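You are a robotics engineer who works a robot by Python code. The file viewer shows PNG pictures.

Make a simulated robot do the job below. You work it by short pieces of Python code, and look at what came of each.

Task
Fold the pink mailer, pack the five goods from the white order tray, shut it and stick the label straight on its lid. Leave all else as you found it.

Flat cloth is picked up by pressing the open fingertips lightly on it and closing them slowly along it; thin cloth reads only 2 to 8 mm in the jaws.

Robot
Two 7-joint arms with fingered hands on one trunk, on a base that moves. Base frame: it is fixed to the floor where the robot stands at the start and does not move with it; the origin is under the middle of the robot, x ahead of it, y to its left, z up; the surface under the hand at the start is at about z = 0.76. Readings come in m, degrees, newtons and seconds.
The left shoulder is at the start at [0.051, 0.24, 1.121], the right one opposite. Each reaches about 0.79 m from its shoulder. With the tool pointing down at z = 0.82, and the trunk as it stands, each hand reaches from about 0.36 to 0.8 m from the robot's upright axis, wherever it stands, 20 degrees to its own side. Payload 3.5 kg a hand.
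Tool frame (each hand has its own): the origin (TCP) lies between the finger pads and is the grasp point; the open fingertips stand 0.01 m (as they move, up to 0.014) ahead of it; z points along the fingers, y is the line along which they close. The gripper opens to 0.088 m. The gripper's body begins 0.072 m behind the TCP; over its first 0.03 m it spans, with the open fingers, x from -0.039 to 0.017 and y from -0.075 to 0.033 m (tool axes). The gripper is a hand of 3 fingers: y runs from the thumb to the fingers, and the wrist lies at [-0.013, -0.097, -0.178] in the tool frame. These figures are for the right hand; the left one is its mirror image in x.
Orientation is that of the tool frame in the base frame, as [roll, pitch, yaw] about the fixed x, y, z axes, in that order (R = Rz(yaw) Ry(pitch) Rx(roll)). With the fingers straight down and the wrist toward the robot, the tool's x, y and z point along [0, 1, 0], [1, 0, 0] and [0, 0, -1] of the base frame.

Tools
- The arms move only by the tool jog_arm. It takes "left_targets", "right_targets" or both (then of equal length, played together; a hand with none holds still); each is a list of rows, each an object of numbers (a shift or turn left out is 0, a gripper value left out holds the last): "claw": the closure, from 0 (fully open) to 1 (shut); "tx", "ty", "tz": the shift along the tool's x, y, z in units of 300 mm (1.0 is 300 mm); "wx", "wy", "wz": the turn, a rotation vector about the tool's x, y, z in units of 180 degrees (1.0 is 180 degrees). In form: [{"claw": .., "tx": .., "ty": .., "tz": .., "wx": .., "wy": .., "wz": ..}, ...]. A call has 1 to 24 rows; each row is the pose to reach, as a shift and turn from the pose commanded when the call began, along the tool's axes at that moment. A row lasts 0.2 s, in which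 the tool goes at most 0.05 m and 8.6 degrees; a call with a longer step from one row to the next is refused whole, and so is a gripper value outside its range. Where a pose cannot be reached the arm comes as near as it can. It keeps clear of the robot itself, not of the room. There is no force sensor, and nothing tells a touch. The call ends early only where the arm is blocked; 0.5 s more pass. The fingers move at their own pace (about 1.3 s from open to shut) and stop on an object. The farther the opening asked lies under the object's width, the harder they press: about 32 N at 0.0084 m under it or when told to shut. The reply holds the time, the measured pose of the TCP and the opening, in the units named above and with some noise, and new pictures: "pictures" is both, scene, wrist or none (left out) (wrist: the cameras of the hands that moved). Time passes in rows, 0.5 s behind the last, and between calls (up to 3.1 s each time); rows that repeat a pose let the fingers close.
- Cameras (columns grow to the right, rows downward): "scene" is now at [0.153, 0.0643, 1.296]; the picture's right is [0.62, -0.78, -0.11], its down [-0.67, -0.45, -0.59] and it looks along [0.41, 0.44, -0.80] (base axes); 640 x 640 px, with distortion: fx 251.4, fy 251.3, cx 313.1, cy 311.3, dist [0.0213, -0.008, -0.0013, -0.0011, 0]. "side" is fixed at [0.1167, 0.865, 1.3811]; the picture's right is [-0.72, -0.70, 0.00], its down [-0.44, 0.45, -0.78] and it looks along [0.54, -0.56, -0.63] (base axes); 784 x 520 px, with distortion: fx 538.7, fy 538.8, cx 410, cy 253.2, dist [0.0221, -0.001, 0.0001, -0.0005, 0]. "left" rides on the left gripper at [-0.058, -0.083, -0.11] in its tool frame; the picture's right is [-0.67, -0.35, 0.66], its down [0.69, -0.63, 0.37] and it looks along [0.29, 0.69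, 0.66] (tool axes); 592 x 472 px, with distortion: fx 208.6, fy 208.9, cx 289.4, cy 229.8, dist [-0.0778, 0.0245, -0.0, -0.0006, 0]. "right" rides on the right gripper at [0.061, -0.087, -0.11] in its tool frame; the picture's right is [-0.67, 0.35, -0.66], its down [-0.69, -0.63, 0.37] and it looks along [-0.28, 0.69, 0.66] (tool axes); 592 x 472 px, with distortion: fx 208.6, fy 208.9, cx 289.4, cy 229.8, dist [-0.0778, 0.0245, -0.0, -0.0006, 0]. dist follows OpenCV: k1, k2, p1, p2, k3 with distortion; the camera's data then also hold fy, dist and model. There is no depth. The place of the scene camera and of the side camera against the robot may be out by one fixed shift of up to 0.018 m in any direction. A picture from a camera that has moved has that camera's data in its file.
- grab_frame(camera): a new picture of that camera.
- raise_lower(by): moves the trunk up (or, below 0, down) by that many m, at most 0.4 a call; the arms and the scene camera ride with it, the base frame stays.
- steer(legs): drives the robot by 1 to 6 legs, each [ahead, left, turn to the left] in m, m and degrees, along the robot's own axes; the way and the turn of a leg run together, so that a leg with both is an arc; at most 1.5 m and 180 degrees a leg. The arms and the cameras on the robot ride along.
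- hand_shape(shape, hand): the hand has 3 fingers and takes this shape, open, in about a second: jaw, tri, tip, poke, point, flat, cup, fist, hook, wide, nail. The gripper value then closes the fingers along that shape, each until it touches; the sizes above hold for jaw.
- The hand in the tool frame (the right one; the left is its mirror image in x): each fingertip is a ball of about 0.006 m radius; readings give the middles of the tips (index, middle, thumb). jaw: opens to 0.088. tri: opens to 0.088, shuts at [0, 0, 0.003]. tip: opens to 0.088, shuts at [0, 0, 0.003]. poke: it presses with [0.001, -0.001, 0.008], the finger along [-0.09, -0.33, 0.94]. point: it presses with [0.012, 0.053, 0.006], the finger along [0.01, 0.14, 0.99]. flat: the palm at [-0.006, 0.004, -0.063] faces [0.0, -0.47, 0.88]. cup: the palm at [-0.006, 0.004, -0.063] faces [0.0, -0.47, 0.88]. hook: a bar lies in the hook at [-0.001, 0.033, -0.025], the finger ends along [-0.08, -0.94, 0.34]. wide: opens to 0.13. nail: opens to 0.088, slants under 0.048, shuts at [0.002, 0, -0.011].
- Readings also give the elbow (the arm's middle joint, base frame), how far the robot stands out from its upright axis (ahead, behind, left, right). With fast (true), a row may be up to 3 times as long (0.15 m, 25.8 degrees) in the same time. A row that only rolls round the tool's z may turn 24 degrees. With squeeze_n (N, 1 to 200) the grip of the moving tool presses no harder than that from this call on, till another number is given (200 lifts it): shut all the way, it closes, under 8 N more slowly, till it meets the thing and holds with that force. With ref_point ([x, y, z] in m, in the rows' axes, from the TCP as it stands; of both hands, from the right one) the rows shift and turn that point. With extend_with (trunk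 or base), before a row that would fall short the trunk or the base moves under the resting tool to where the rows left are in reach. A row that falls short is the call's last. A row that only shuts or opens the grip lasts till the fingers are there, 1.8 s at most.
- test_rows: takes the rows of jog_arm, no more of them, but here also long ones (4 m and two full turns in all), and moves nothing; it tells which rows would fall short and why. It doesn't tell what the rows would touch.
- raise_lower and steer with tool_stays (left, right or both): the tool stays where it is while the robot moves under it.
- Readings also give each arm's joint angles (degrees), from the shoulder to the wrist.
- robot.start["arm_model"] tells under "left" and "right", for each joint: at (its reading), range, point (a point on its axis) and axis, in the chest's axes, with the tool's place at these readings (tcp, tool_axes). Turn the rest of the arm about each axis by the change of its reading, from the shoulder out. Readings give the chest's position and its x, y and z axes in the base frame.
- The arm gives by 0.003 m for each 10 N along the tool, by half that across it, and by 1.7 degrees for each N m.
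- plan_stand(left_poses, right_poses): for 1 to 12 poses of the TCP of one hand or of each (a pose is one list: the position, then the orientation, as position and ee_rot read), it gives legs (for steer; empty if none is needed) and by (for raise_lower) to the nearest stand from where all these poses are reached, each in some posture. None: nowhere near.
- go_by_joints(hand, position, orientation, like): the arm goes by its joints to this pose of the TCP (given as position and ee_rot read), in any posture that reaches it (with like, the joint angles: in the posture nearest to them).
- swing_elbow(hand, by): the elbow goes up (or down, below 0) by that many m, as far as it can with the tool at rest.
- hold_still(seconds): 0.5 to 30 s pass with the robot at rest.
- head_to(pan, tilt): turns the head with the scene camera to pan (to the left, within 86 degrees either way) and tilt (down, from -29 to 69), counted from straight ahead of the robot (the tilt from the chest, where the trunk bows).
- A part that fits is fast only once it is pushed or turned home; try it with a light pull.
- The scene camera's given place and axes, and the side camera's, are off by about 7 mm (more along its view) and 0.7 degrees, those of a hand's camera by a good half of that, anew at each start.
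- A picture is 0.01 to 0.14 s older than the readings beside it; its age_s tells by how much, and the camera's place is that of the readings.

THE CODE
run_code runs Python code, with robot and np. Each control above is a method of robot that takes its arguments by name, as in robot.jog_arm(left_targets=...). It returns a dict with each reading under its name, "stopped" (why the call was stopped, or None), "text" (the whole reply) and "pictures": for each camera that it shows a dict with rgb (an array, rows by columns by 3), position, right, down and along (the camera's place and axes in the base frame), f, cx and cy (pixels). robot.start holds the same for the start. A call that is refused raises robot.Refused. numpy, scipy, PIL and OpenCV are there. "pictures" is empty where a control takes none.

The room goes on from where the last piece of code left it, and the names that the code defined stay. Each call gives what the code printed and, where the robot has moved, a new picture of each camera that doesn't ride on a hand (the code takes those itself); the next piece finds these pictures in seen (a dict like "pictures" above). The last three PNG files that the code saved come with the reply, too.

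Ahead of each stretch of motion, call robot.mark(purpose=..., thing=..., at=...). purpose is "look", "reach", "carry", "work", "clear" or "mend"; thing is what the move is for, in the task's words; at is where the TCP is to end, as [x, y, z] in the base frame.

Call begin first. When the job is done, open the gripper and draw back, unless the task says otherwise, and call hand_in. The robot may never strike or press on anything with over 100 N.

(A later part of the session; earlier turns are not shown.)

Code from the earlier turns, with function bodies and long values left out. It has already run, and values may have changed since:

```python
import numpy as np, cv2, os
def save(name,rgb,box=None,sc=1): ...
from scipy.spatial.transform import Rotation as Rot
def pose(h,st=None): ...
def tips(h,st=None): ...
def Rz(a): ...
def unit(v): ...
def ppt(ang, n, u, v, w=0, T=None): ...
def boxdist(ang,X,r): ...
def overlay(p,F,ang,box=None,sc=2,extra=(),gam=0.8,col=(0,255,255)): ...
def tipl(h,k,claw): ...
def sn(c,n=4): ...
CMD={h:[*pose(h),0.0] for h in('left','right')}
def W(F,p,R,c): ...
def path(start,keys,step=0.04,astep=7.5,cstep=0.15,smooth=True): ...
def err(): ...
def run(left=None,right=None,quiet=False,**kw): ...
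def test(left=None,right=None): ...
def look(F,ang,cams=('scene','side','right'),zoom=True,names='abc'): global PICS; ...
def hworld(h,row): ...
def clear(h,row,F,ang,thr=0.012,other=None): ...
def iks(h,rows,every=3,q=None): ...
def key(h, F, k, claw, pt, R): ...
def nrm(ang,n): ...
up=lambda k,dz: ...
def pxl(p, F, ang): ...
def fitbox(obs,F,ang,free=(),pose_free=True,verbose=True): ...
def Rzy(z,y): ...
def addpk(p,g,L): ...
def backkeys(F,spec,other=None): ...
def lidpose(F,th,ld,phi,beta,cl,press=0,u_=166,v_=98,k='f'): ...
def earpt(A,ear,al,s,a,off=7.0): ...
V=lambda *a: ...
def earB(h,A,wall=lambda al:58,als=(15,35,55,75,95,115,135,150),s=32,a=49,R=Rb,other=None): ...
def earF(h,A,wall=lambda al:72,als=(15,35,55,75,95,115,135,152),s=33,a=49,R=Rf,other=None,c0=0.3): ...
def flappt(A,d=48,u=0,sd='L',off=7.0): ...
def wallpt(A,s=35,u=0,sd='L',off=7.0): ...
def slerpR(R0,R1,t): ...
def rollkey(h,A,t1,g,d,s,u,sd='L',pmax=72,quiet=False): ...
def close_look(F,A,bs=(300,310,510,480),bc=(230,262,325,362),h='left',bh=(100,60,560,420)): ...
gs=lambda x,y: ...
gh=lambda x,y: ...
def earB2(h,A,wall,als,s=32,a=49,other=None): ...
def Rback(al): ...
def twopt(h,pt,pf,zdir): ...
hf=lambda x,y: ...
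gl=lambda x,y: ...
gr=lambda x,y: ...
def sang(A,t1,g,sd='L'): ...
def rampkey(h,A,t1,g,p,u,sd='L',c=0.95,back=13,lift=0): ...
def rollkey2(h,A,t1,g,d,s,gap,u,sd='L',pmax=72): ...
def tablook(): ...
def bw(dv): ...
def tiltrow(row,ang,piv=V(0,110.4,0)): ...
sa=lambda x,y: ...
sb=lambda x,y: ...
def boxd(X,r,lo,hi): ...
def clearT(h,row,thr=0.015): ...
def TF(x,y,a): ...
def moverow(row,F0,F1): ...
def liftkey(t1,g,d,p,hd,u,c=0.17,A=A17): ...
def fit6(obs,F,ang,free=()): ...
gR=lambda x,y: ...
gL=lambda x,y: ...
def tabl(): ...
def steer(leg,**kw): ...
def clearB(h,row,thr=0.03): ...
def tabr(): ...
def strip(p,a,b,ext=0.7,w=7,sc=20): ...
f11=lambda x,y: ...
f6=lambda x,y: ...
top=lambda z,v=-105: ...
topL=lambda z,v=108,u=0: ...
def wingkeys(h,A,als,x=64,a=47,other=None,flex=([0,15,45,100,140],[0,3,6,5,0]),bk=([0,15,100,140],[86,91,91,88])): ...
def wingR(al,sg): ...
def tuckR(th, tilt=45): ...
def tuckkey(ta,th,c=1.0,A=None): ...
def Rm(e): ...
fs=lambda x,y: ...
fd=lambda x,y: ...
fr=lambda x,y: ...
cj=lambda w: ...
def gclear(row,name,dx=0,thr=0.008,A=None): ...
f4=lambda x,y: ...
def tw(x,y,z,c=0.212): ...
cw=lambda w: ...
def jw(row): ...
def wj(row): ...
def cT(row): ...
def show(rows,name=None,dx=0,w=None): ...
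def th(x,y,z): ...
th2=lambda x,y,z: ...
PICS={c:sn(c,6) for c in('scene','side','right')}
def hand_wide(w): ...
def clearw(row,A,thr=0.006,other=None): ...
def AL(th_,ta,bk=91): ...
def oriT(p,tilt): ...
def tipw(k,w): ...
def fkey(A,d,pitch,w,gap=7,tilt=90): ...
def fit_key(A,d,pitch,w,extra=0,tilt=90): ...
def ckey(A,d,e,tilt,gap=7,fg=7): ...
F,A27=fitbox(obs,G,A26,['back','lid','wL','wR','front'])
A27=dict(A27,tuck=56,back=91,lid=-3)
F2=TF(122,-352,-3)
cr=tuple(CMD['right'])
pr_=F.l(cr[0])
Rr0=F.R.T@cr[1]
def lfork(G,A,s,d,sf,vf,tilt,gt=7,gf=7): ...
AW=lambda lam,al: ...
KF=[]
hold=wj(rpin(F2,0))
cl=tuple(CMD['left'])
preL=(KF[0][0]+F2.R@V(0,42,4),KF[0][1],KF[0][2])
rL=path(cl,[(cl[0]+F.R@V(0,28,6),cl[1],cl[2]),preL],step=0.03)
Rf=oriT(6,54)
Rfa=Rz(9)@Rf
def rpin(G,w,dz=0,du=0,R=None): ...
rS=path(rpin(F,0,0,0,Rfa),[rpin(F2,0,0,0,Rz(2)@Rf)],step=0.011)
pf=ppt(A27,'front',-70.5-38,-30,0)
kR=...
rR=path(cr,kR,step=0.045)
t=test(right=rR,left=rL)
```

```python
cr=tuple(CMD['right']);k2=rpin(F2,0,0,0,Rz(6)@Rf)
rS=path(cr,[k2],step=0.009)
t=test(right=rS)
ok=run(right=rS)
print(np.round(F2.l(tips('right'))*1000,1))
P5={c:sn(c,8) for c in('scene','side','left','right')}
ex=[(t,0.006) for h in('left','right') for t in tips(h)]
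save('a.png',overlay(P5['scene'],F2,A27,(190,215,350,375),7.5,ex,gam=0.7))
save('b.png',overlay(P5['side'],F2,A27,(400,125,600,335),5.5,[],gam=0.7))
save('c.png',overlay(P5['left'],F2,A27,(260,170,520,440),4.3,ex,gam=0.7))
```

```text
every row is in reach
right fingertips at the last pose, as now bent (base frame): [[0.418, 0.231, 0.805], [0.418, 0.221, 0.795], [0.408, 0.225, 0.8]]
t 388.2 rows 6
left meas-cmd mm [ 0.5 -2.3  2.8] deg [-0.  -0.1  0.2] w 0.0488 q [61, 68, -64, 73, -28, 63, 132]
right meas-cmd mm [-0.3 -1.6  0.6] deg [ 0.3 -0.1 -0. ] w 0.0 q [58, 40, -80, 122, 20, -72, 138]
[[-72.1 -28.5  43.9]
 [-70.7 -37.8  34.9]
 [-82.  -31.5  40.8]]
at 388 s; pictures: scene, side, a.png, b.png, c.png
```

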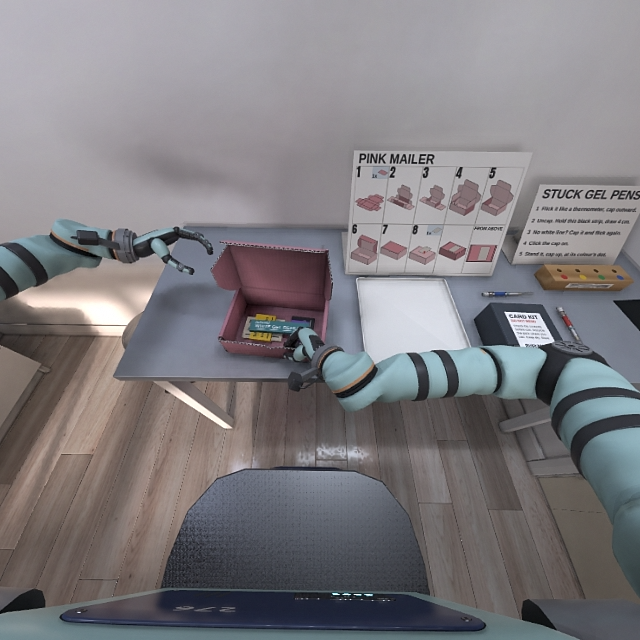

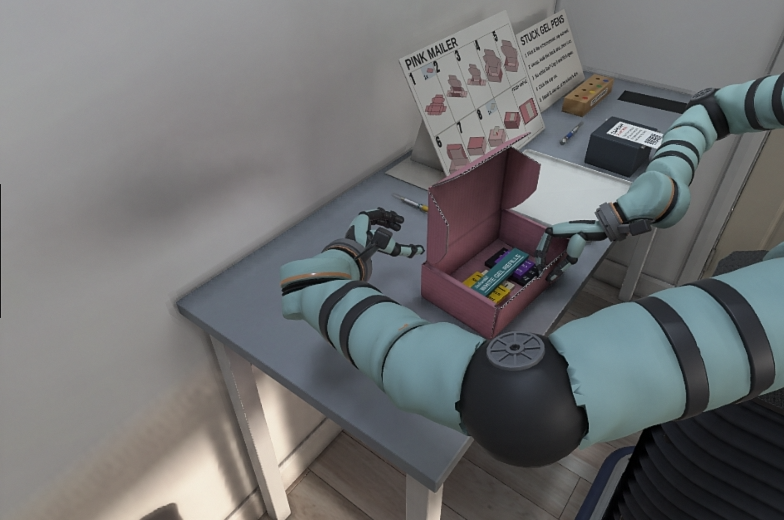

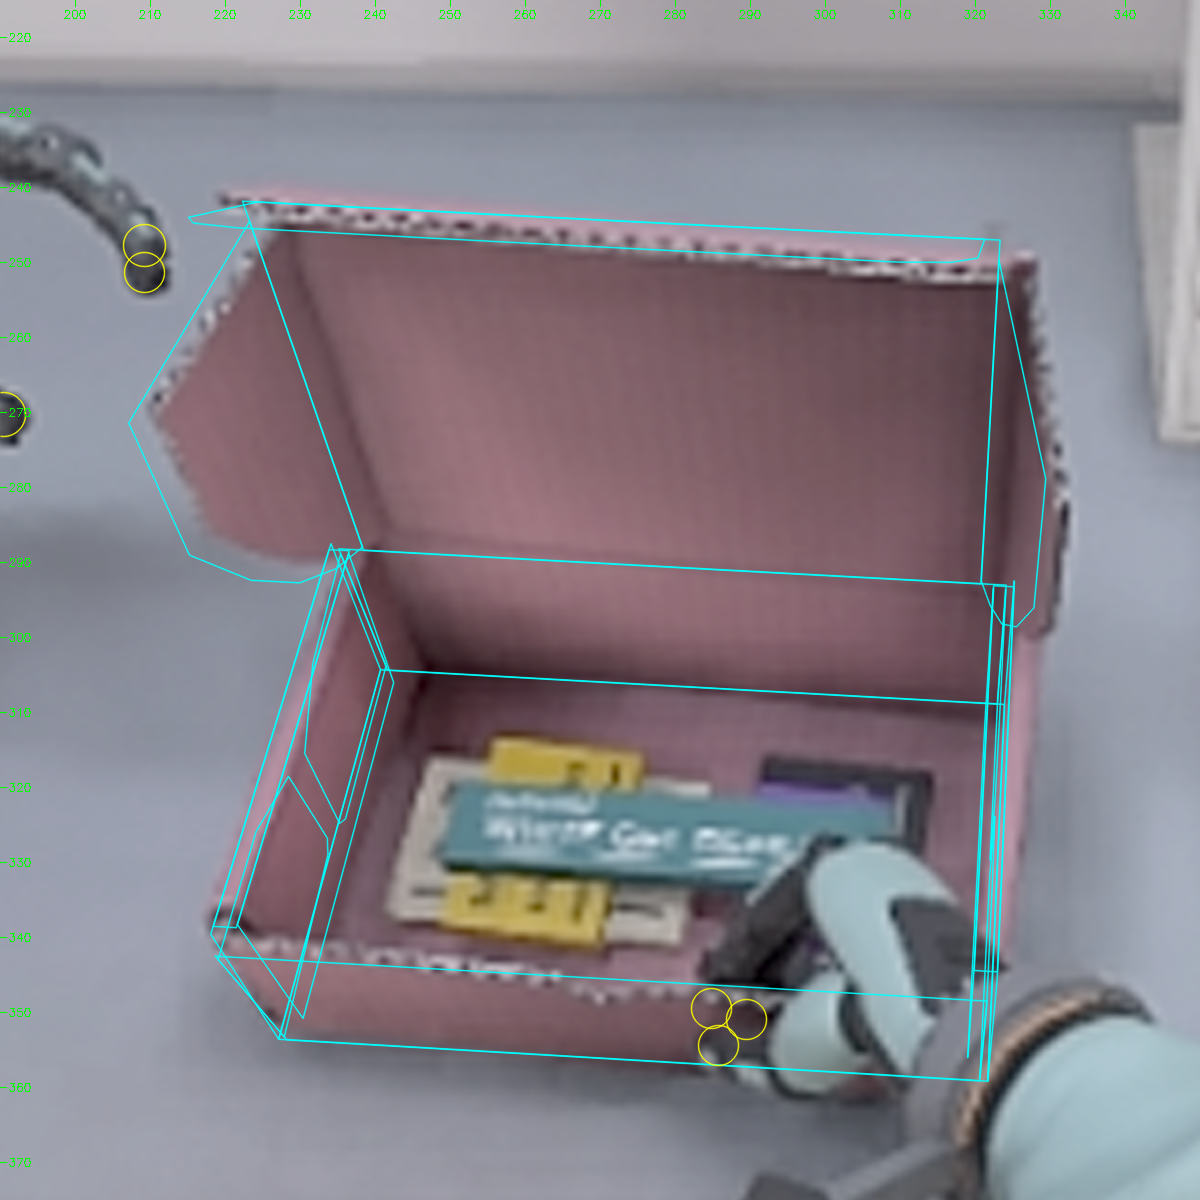

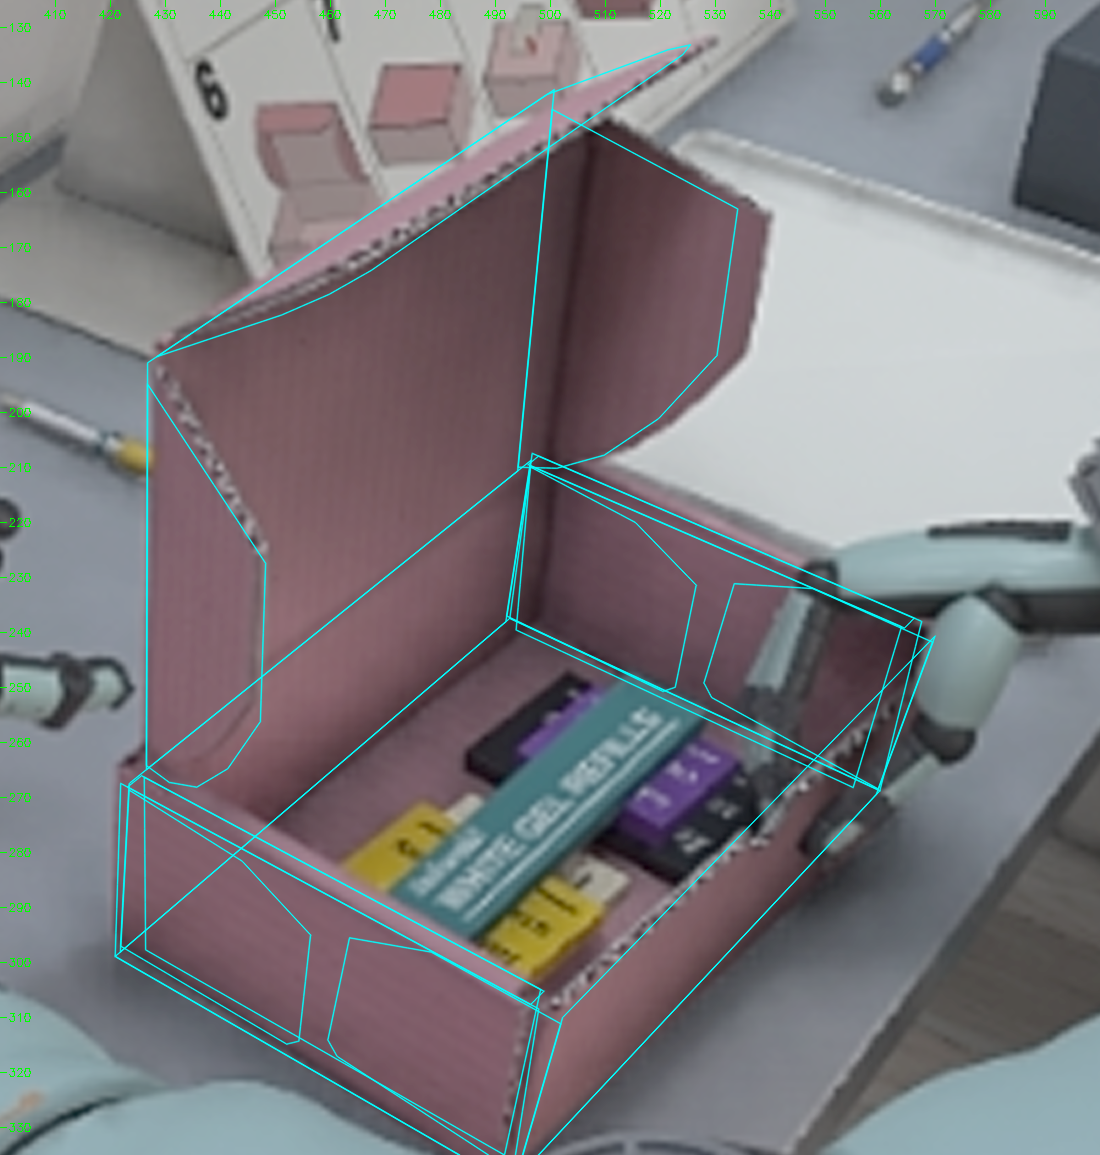

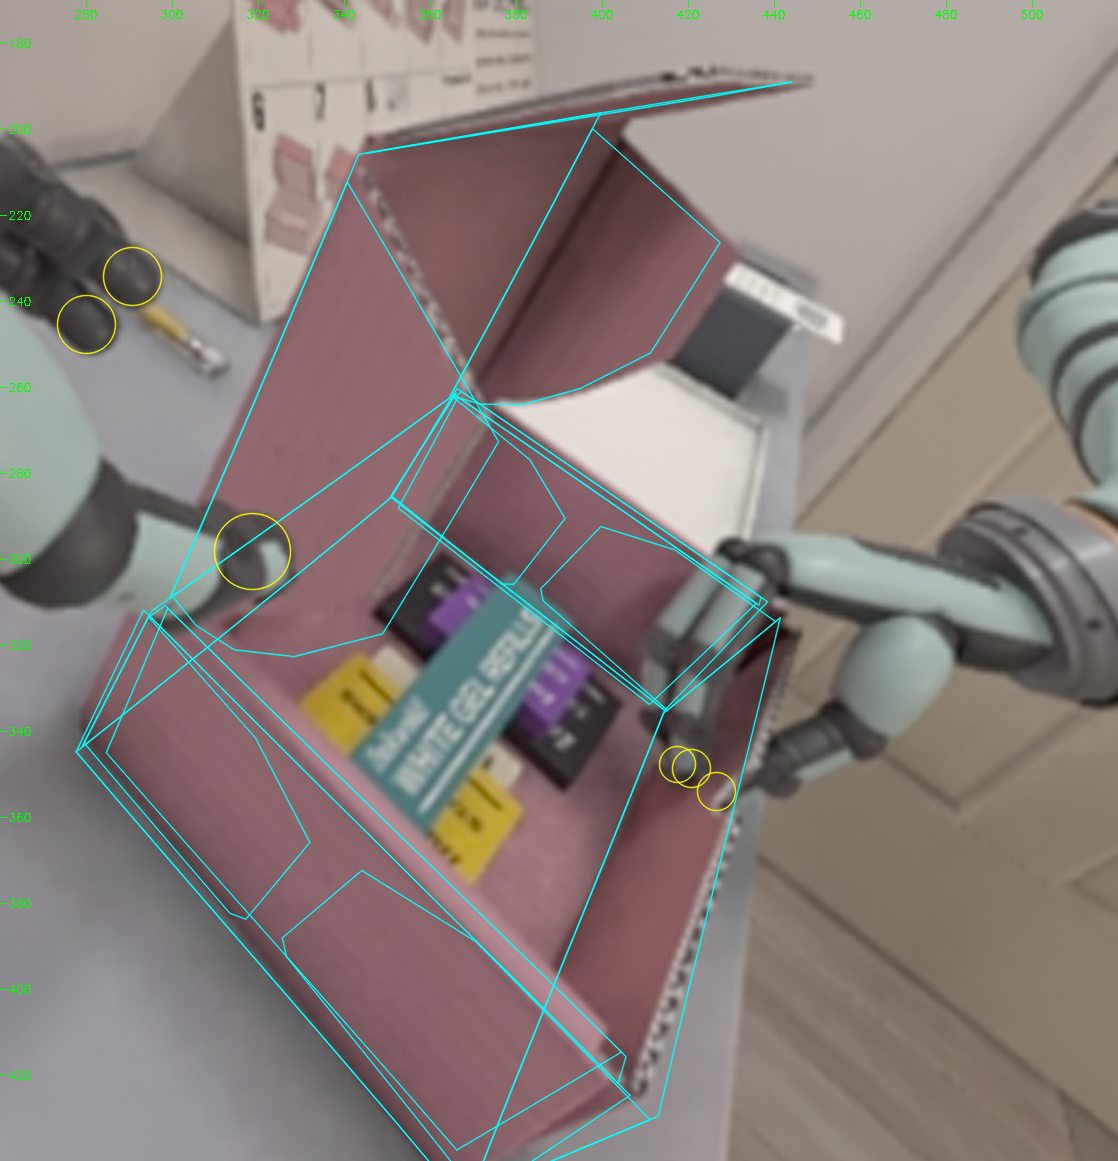

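```python
obs=addpk(P5['scene'],lambda x,y:np.array([190+x/7.5,215+y/7.5]),[((280,1038),'floor',(-70.5,109.5,-1)),((213,938),'front',(-138.5,107)),((150,410),'wL',(248,158.5)),((208,535),'wL',(197,158.5)),((1032,257),'lid',(275.5,-99)),((1068,505),'wR',(248,-158.5)),((420,675),'floor',(70.5,102,1))])
obs+=addpk(P5['side'],lambda x,y:np.array([400+x/5.5,125+y/5.5]),[((155,348),'lid',(275.5,99)),((265,555),'wL',(248,158.5)),((255,703),'wL',(197,158.5)),((772,215),'wR',(248,-158.5)),((747,355),'wR',(197,-158.5)),((113,945),'floor',(70.5,109.5,-1)),((537,622),'floor',(70.5,-102,1)),((553,1007),'front',(-138.5,107)),((716,40),'tuck',(336,-84))])
obs+=addpk(P5['left'],lambda x,y:np.array([260+x/4.3,170+y/4.3]),[((83,718),'floor',(70.5,109.5,-1)),((638,1097),'front',(-138.5,107)),((800,630),'front',(-138.5,-107)),((478,405),'wL',(248,158.5)),((372,600),'wL',(197,158.5)),((628,117),'lid',(275.5,-99)),((813,80),'tuck',(336,-84))])
F,A28=fitbox(obs,F2,A27,['back','lid','wL','wR','front','tuck']);B21=F
print(np.round(F.l(tips('left'))*1000,1),np.round(F.l(tips('right'))*1000,1))
AW=lambda lam,al,ta=53:dict(A28,back=91,lid=lam-1,wL=al,tuck=ta,wR=float(np.interp(lam,[0,30],[76,88])))
hold=wj(tuple(CMD['right']));KF=[]
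for lam,al,s,d,sf,vf,gt,gf in[(-2,68,86,46,92,104,12,18),(-2,80,86,46,92,92,7,13),(-1,91,86,46,92,82,7,10),(8,92,86,46,92,82,7,8),(20,92,86,46,92,82,7,8)]:
    A=AW(lam,al);k=lfork(F,A,s,d,sf,vf,22,gt,gf);KF.append(k);print(lam,al,np.round(F.l(k[0])*1000),round(k[2],2),clear('left',k,F,A,0.006,other=hold))
def lkey(A,d,v,R,c,gap=7):
    for g_ in np.arange(gap-0.5,30,0.5):
        k=key('left',F,'m',c,ppt(A,'lid',275.5-d,v,-g_),R);X,r,nm=hworld('left',k);m=np.isin(nm,['idx','mid']);D=boxdist(A,F.l(X[m]),r[m])
        if min(D['lid'].min(),D['tuck'].min())>-0.0003: break
    return k
KG=[]
for lam,al,d,v,hd_,th_,ti,c in[(29,88,40,86,-28,12,26,0.25),(38,88,33,86,-24,-4,30,0.08),(46,88,28,84,-14,-16,36,0.05),(51,88,26,56,-4,-21,42,0.1),(54,88,25,20,0,-19,45,0.25)]:
    A=AW(lam,al);k=lkey(A,d,v,Rz(hd_)@tuckR(th_,ti),c);KG.append(k);print(lam,np.round(F.l(k[0])*1000),'thumb',np.round(F.l(k[0]+k[1]@tipl('left','t',c))*1000),clear('left',k,F,A,0.012,other=hold),'| R:',clear('right',hold,F,A,0.015))
rF=path(tuple(CMD['left']),[KF[0]+(0.025,)]+KF[1:],step=0.012);rG=path(KF[-1],KG,step=0.016,astep=7)
t=test(left=rF+rG);q=iks('left',rF+rG,3)
```

```text
pose [ 119.2 -355.9] -6.4 {'back': 90.1, 'lid': -1.9, 'wL': 67.9, 'wR': 74.7, 'front': 85.3, 'tuck': 53.0} res [1.3, 0.6, 0.5, 0.7, 0.6, 0.2, 1.7, 0.8, 1.7, 0.3, 0.8, 0.4, 1.7, 0.9, 1.0, 0.4, 2.6, 0.3, 0.8, 2.2, 0.8, 0.9, 2.0]
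[[ 83.9 149.5 173.7]
 [ 86.8 154.9 160.8]
 [ 26.6 171.5 162.7]] [[-67.9 -28.6  43.9]
 [-65.9 -37.8  34.9]
 [-77.6 -32.2  40.8]]
-2 68 [ 63. 117. 160.] 0.44 thb/wL 5
-2 80 [ 58. 104. 160.] 0.44 idx/lid 4, thb/wL -0
-1 91 [ 54.  95. 160.] 0.44 idx/lid 1, mid/lid 5, thb/wL -0
8 92 [ 38.  95. 156.] 0.47 idx/lid -1, mid/lid 3, thb/wL -0
20 92 [ 21.  95. 148.] 0.47 idx/lid -1, mid/lid 3, thb/wL 0
29 [ -8. 104. 158.] thumb [-42. 120. 150.] idx/lid 1, mid/lid 0, idx/wL 7, mid/wL 7 | R: idx/front 2, mid/front 4, thb/front -4
38 [-32. 103. 168.] thumb [-75. 121. 170.] idx/lid 6, mid/lid -0, mid/wL 7 | R: idx/front 2, mid/front 4, thb/front -4
46 [-47.  92. 172.] thumb [-92. 102. 184.] idx/lid 9, mid/lid -0, mid/wL 8 | R: idx/front 2, mid/front 4, thb/front -4, palm/wR 6
51 [-52.  55. 169.] thumb [-95.  57. 184.] idx/lid 10, mid/lid 0 | R: idx/front 2, mid/front 4, thb/front -4, flange/tuck 9, palm/tuck 12, palm/wR 4
54 [-51.  16. 161.] thumb [-89.  15. 173.] idx/lid 10, mid/lid -0 | R: idx/front 2, mid/front 4, thb/front -4, flange/tuck 4, palm/tuck 3, palm/wR 4
every row is in reach
left fingertips at the last pose, as now bent (base frame): [[0.462, 0.267, 0.914], [0.459, 0.277, 0.904], [0.403, 0.27, 0.93]]
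  ik 0 0.0 [63, 65, -66, 72, -29, 63, 133]
  ik 3 0.0 [63, 63, -66, 78, -29, 55, 136]
  ik 6 0.0 [48, 65, -53, 89, -25, 48, 113]
  ik 9 0.0 [56, 73, -63, 93, -28, 54, 132]
  ik 12 0.1 [71, 83, -78, 108, -39, 39, 167]
  ik 15 0.0 [121, 75, -135, 120, -6, 13, 169]
  ik 18 0.0 [124, 66, -135, 125, 13, -6, 169]
at 388 s; pictures: scene, side
```

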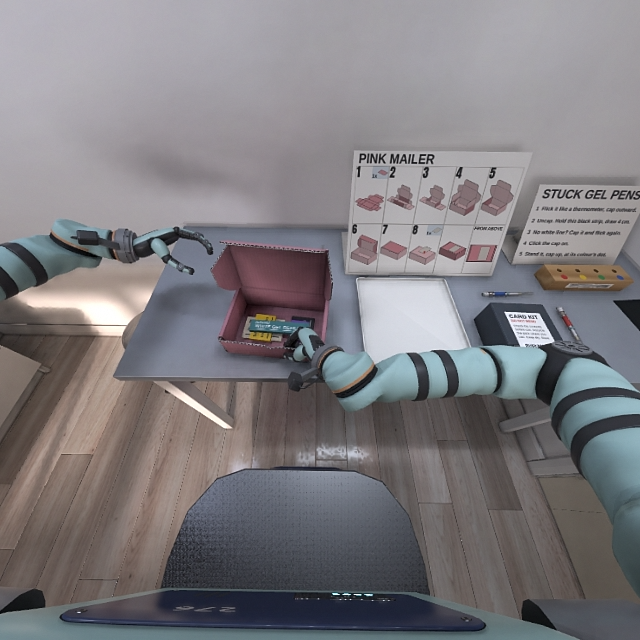

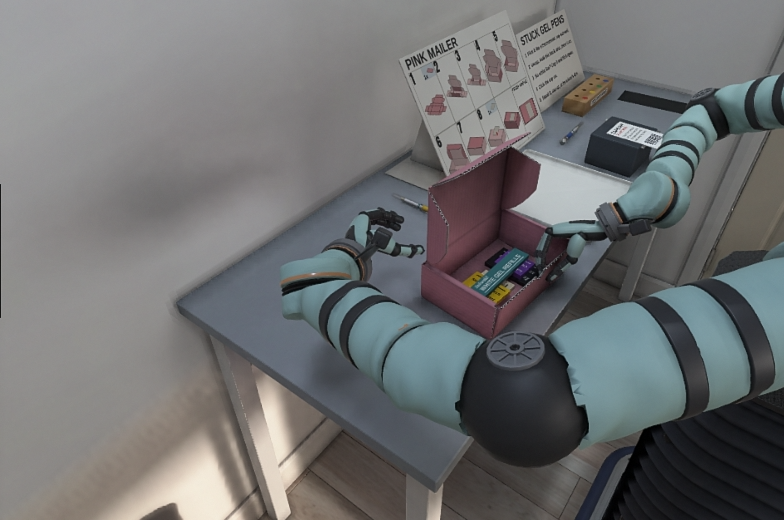

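```python
cr=tuple(CMD['right']);hd_=up(cr,-0.003)
robot.mark(purpose='work',thing='guide the left wing in and shut the lid of the pink mailer',at=KF[-1][0].tolist())
rF=path(tuple(CMD['left']),[KF[0]+(0.025,)]+KF[1:],step=0.010)
ok=run(left=rF,right=[hd_])
print(np.round(F.l(tips('left'))*1000,1),np.round(F.l(tips('right'))*1000,1))
look(F,AW(20,92),['scene','side','right'])
```

```text
t 390.3 rows 8
left meas-cmd mm [1.1 0.5 3.3] deg [ 0.2 -0.1  0.4] w 0.0411 q [48, 66, -52, 90, -24, 46, 114]
right meas-cmd mm [-2.4 -1.6  2.5] deg [ 0.4 -0.2  0. ] w 0.0 q [58, 40, -80, 122, 20, -71, 138]
[[ 42.3  79.2 167.5]
 [ 48.2  86.5 154.6]
 [  2.4 102.6 139.9]] [[-70.  -28.6  42.9]
 [-68.9 -37.3  34.3]
 [-79.7 -32.1  39.7]]
at 390 s; pictures: scene, side, a.png, b.png, c.png
```

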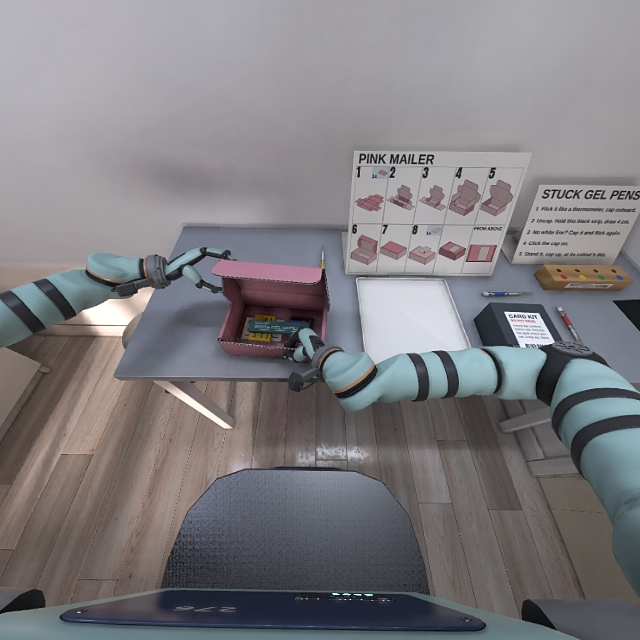

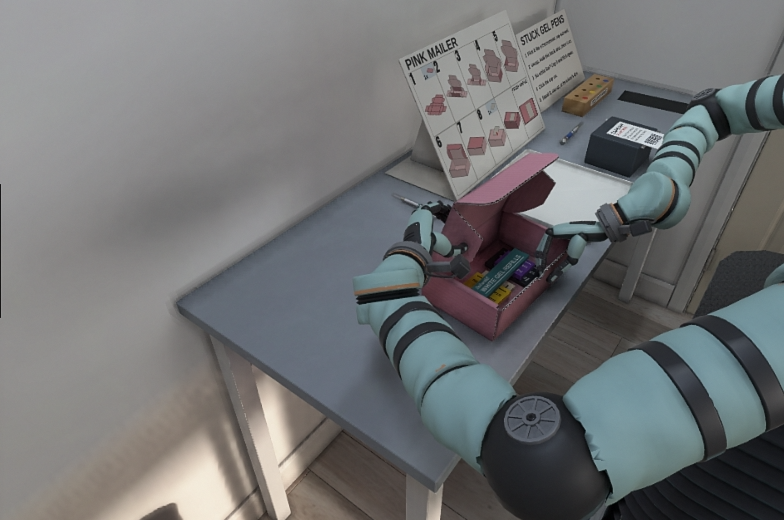

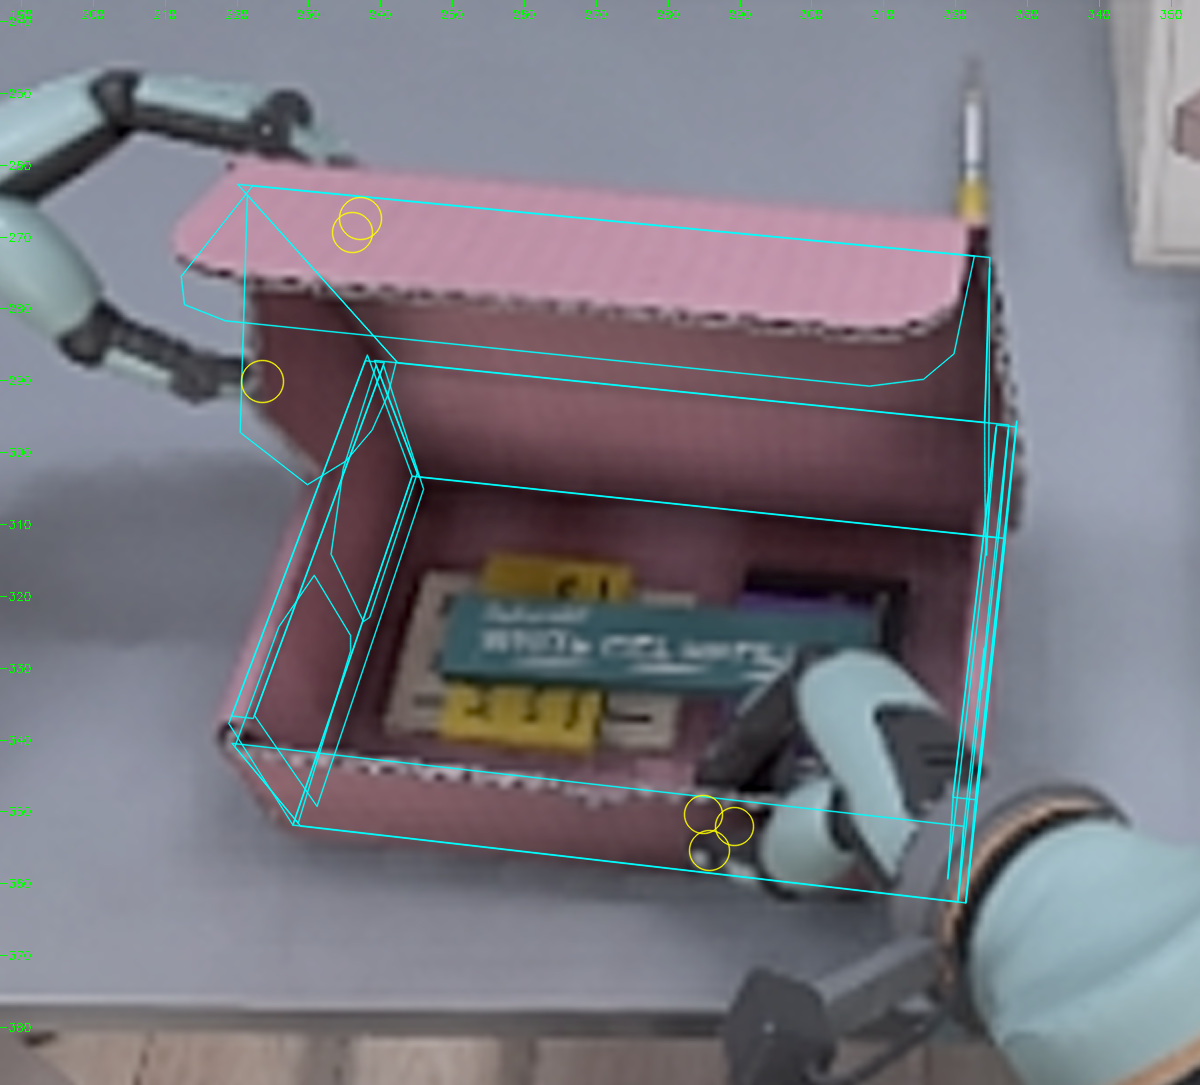

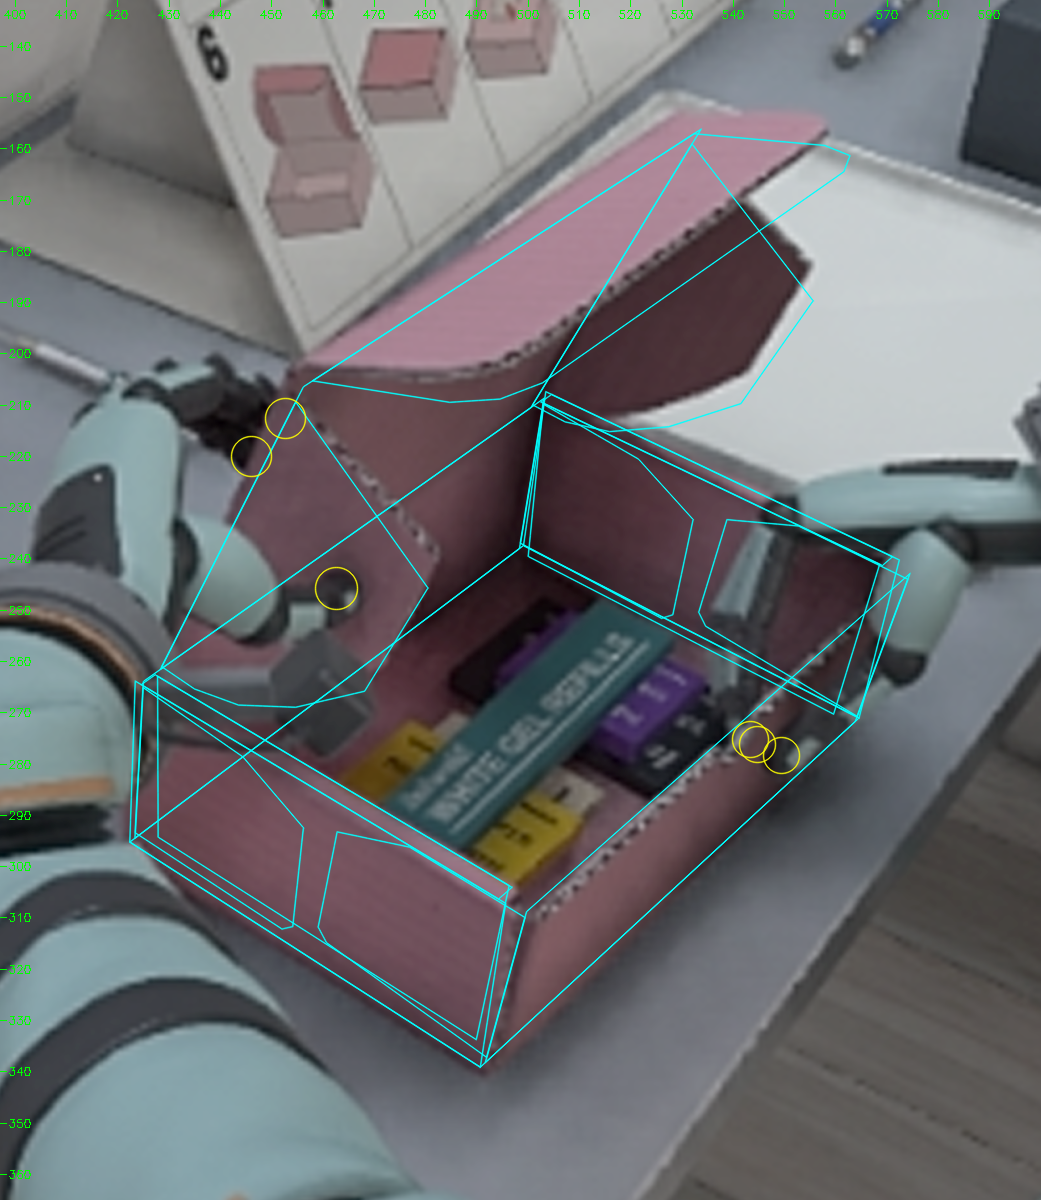

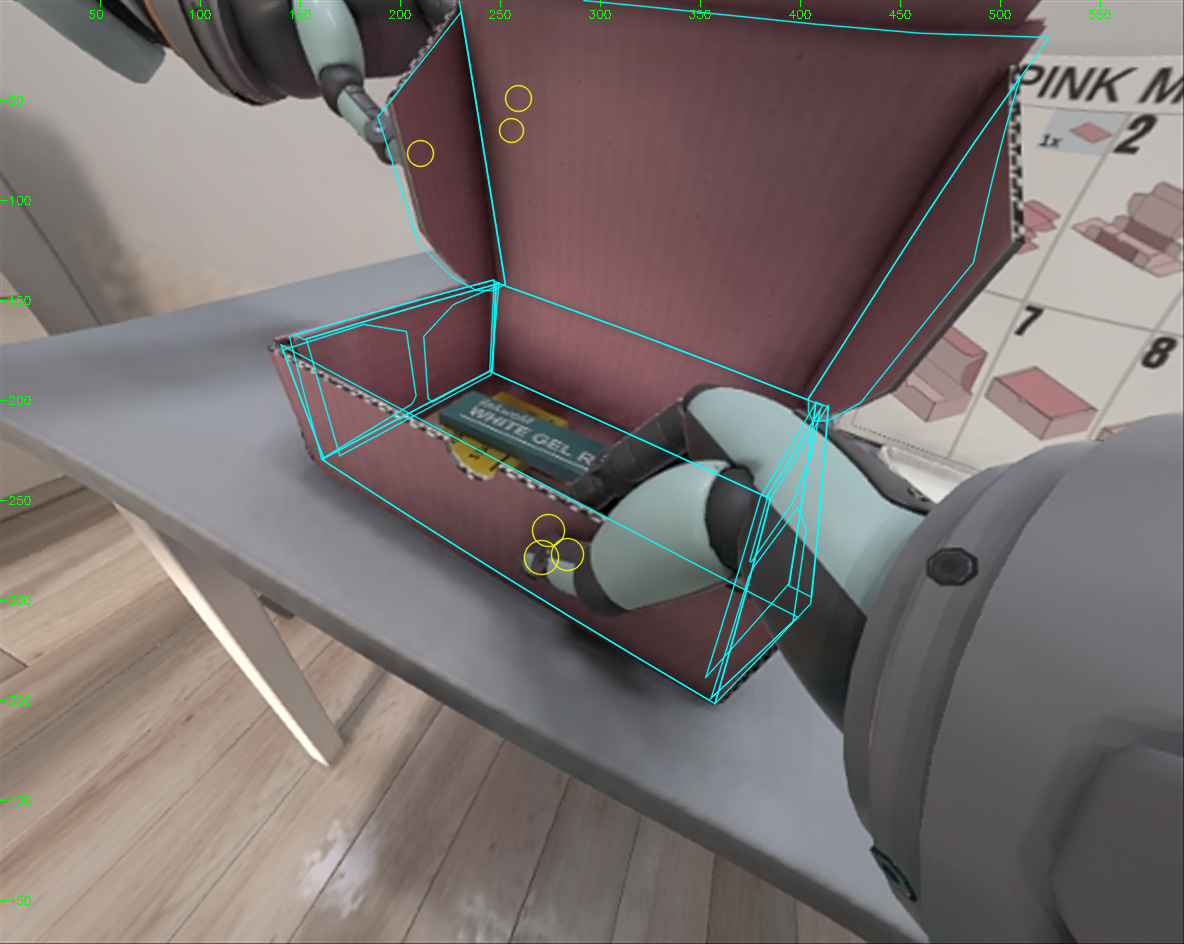

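```python
P6={c:sn(c,10) for c in('scene','side','left','right')}
g1=pxl(PICS['scene'],F,AW(20,92));g2=pxl(PICS['side'],F,AW(20,92))
obs=addpk(PICS['scene'],g1,[((288,835),'floor',(-70.5,109.5,-1)),((222,748),'front',(-138.5,107)),((228,163),'lid',(275.5,99)),((985,230),'lid',(275.5,-99)),((415,487),'floor',(70.5,102,1))])
obs+=addpk(PICS['side'],g2,[((300,358),'lid',(275.5,99)),((440,553),'wL',(248,158.5)),((812,265),'wR',(248,-158.5)),((748,370),'wR',(197,-158.5)),((487,1072),'floor',(-70.5,109.5,-1)),((535,555),'floor',(70.5,-102,1)),((528,920),'front',(-138.5,107)),((828,128),'tuck',(336,-84))])
obs+=addpk(PICS['right'],hf,[((1020,243),'wR',(248,-158.5)),((893,395),'wR',(197,-158.5)),((1045,18),'lid',(275.5,-99)),((390,103),'wL',(248,158.5)),((423,235),'wL',(197,158.5)),((720,703),'floor',(-70.5,-109.5,-1)),((272,347),'front',(-138.5,107))])
G,A29=fitbox(obs,F,AW(16,92),['back','lid','wL','wR','tuck'])
o6,R6,A6=fit6(obs,G,A29,['back','lid','wL','wR','tuck'])
save('a.png',overlay(P6['right'],G,None,(380,150,480,240),12,[],gam=0.55))
save('b.png',overlay(P6['side'],G,None,(485,180,565,240),14,[],gam=0.55))
save('c.png',overlay(P6['scene'],G,None,(305,262,340,335),15,[],gam=0.55))
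```

```text
pose [ 117.8 -355.2] -5.48 {'back': 92.3, 'lid': 14.1, 'wL': 98.1, 'wR': 76.4, 'tuck': 51.4} res [0.6, 1.2, 1.0, 0.5, 1.3, 3.3, 1.2, 0.8, 1.8, 0.5, 5.2, 1.7, 0.2, 1.0, 1.5, 5.8, 1.4, 0.4, 2.4, 1.0]
d [-0.   0.4  1.4 -0.2 -0.4 -0. ] {'back': 89.8, 'lid': 17.7, 'wL': 98.5, 'wR': 75.4, 'tuck': 49.9} res [0.3, 0.8, 0.7, 0.1, 1.1, 3.6, 1.8, 0.7, 1.1, 0.4, 5.1, 1.8, 0.6, 1.2, 1.0, 1.0, 0.2, 1.2, 2.3, 0.5]
at 390 s; pictures: a.png, b.png, c.png
```

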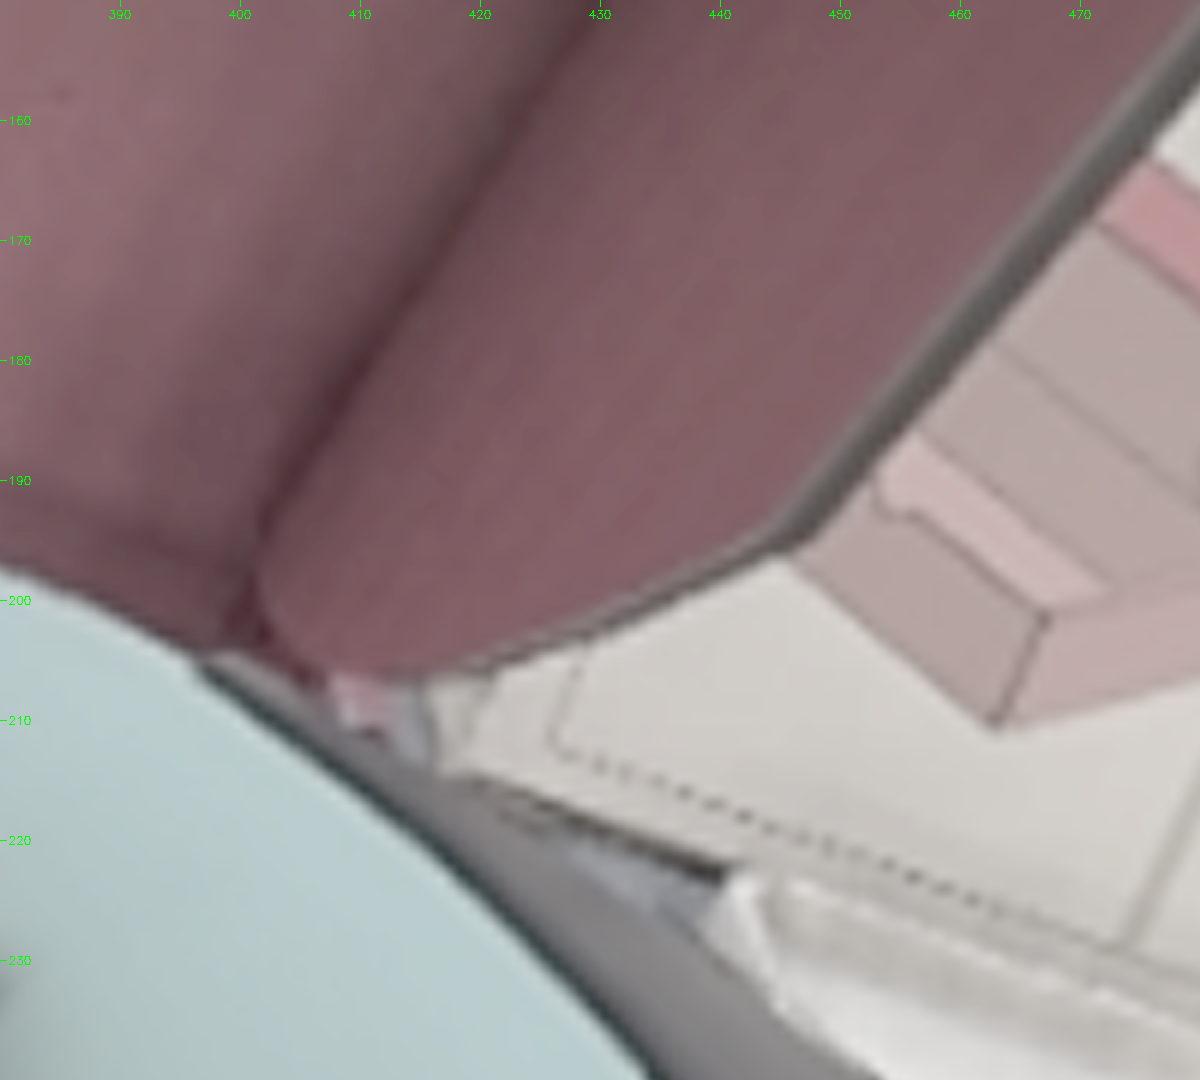

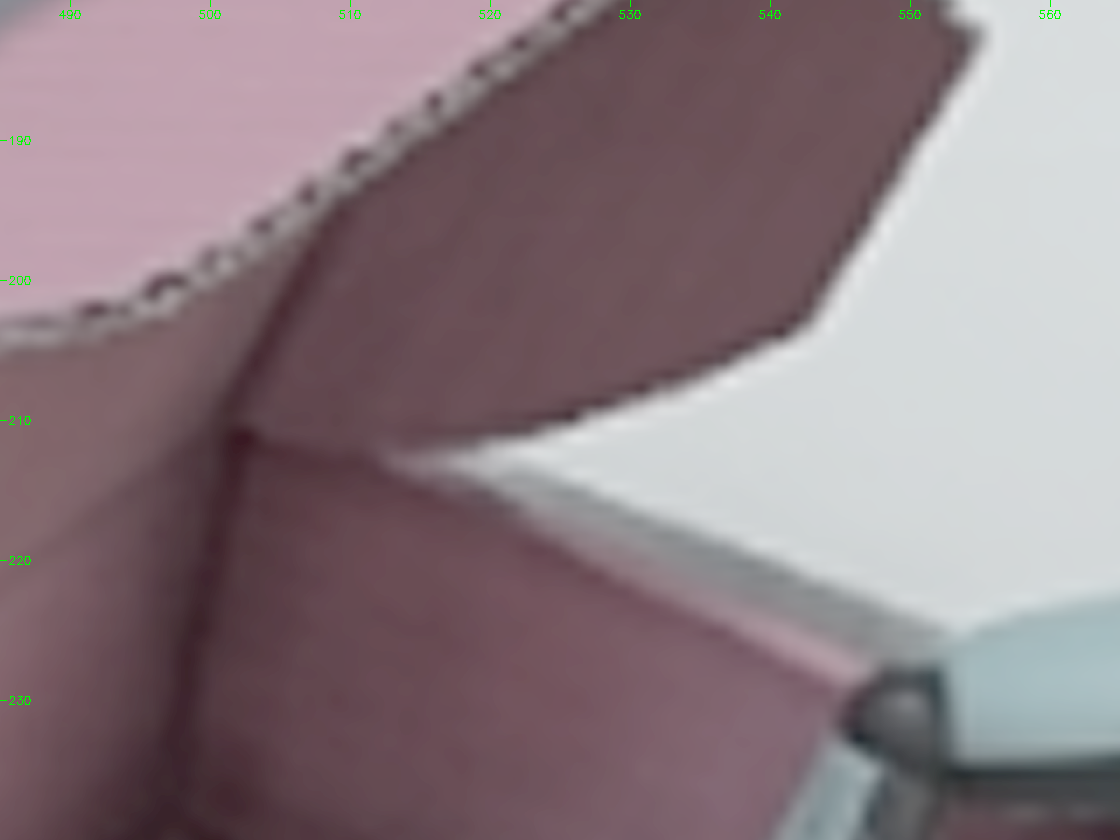

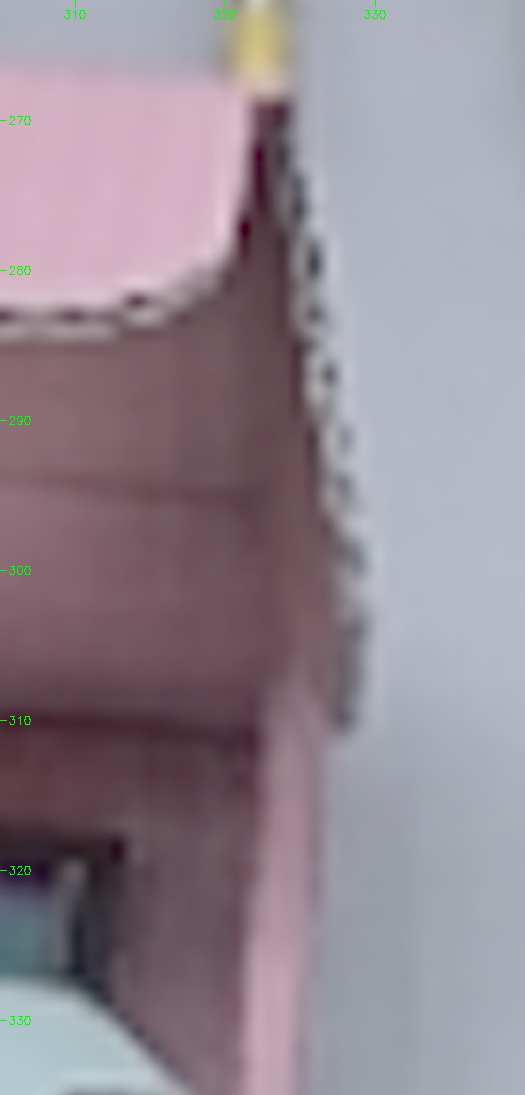

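```python
F=G;B22=F
AW=lambda lam,al,ar=92,ta=51:dict(A29,back=91,lid=lam-1,wL=al,wR=ar,tuck=ta)
cl=tuple(CMD['left']);print('left now, lid frame model:',clear('left',(pose('left')[0],cl[1],cl[2]),F,AW(16.5,98,76),0.012))
kb=lfork(F,AW(15.5,90),86,46,92,82,22,7,8);print(np.round((F.l(kb[0])-F.l(cl[0]))*1000,1),kb[2],cl[2])
cr=tuple(CMD['right']);Rr0=F.R.T@cr[1];pr_=F.l(cr[0]);cR=cw(14)
def rwing(A,s,d,gap,R):
    pt=ppt(A,'wR',138.5+s,-(99+d),-gap);return (F.w(pt-R@tipw('i',14)),F.R@R,cR)
Rw=oriT(0,42)
A_=AW(12.5,94,76)
k0=rwing(A_,88,36,16,Rw)
kR=[W(F,pr_+V(0,0,3),Rr0,cw(22)),W(F,pr_+V(-4,-14,46),Rr0,cw(22))+(0.028,),W(F,V(-86,-100,108),slerpR(Rr0,Rw,0.3),cw(18)),W(F,V(-62,-150,122),slerpR(Rr0,Rw,0.7),cR),(k0[0]+F.R@V(-4,-18,0),k0[1],cR),k0+(0.02,)]
rR=[kR[0]]+path(kR[0],kR[1:],step=0.04)
for i,r_ in enumerate(rR): print(i,np.round(F.l(r_[0])*1000),clearw(r_,A_,0.014))
t=test(right=rR,left=[kb])
if 'every row' in t['text']:
    robot.mark(purpose='reach',thing='right wing of the mailer lid',at=k0[0].tolist())
    ok=run(left=[kb,kb],right=[cr,cr]+rR)
    print(np.round(F.l(tips('left'))*1000,1),np.round(F.l(tips('right'))*1000,1))
    look(F,A_,['scene','side','right'])
```

```text
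left now, lid frame model: idx/lid -2, mid/lid 3, idx/wL 5, mid/wL 11, thb/wL 5
[3.5 1.7 3.6] 0.4636188483275151 0.46862630668798866
0 [-69. -31.  42.] idx/front 14, thb/front 4
1 [-70. -36.  69.] thb/front 5
2 [-74. -48.  88.] 
3 [-83. -82. 103.] 
4 [ -83. -120.  113.] 
5 [ -63. -150.  121.] 
6 [ -26. -150.  136.] 
7 [   4. -147.  146.] 
8 [   7. -129.  146.] idx/wR 9, thb/wR 6
every row is in reach
left fingertips at the last pose, as now bent (base frame): [[0.528, 0.339, 0.927], [0.533, 0.346, 0.915], [0.485, 0.362, 0.903]]
right fingertips at the last pose, as now bent (base frame): [[0.497, 0.134, 0.909], [0.496, 0.126, 0.899], [0.487, 0.131, 0.906]]
t 393.1 rows 11
left meas-cmd mm [ 1.8 -0.2  0.1] deg [ 0.1 -0.1  0.1] w 0.0456 q [52, 67, -56, 89, -25, 48, 119]
right meas-cmd mm [-0.8 -0.1  0.8] deg [-0.   0.1  0.2] w 0.0154 q [65, 66, -70, 129, 34, -49, 139]
[[ 52.   78.4 165.9]
 [ 57.5  84.2 153.5]
 [  6.2 105.2 139.4]] [[  19.8 -123.   148.5]
 [  20.  -132.4  138.3]
 [  -7.5 -127.9  145.6]]
at 393 s; pictures: scene, side, a.png, b.png, c.png
```

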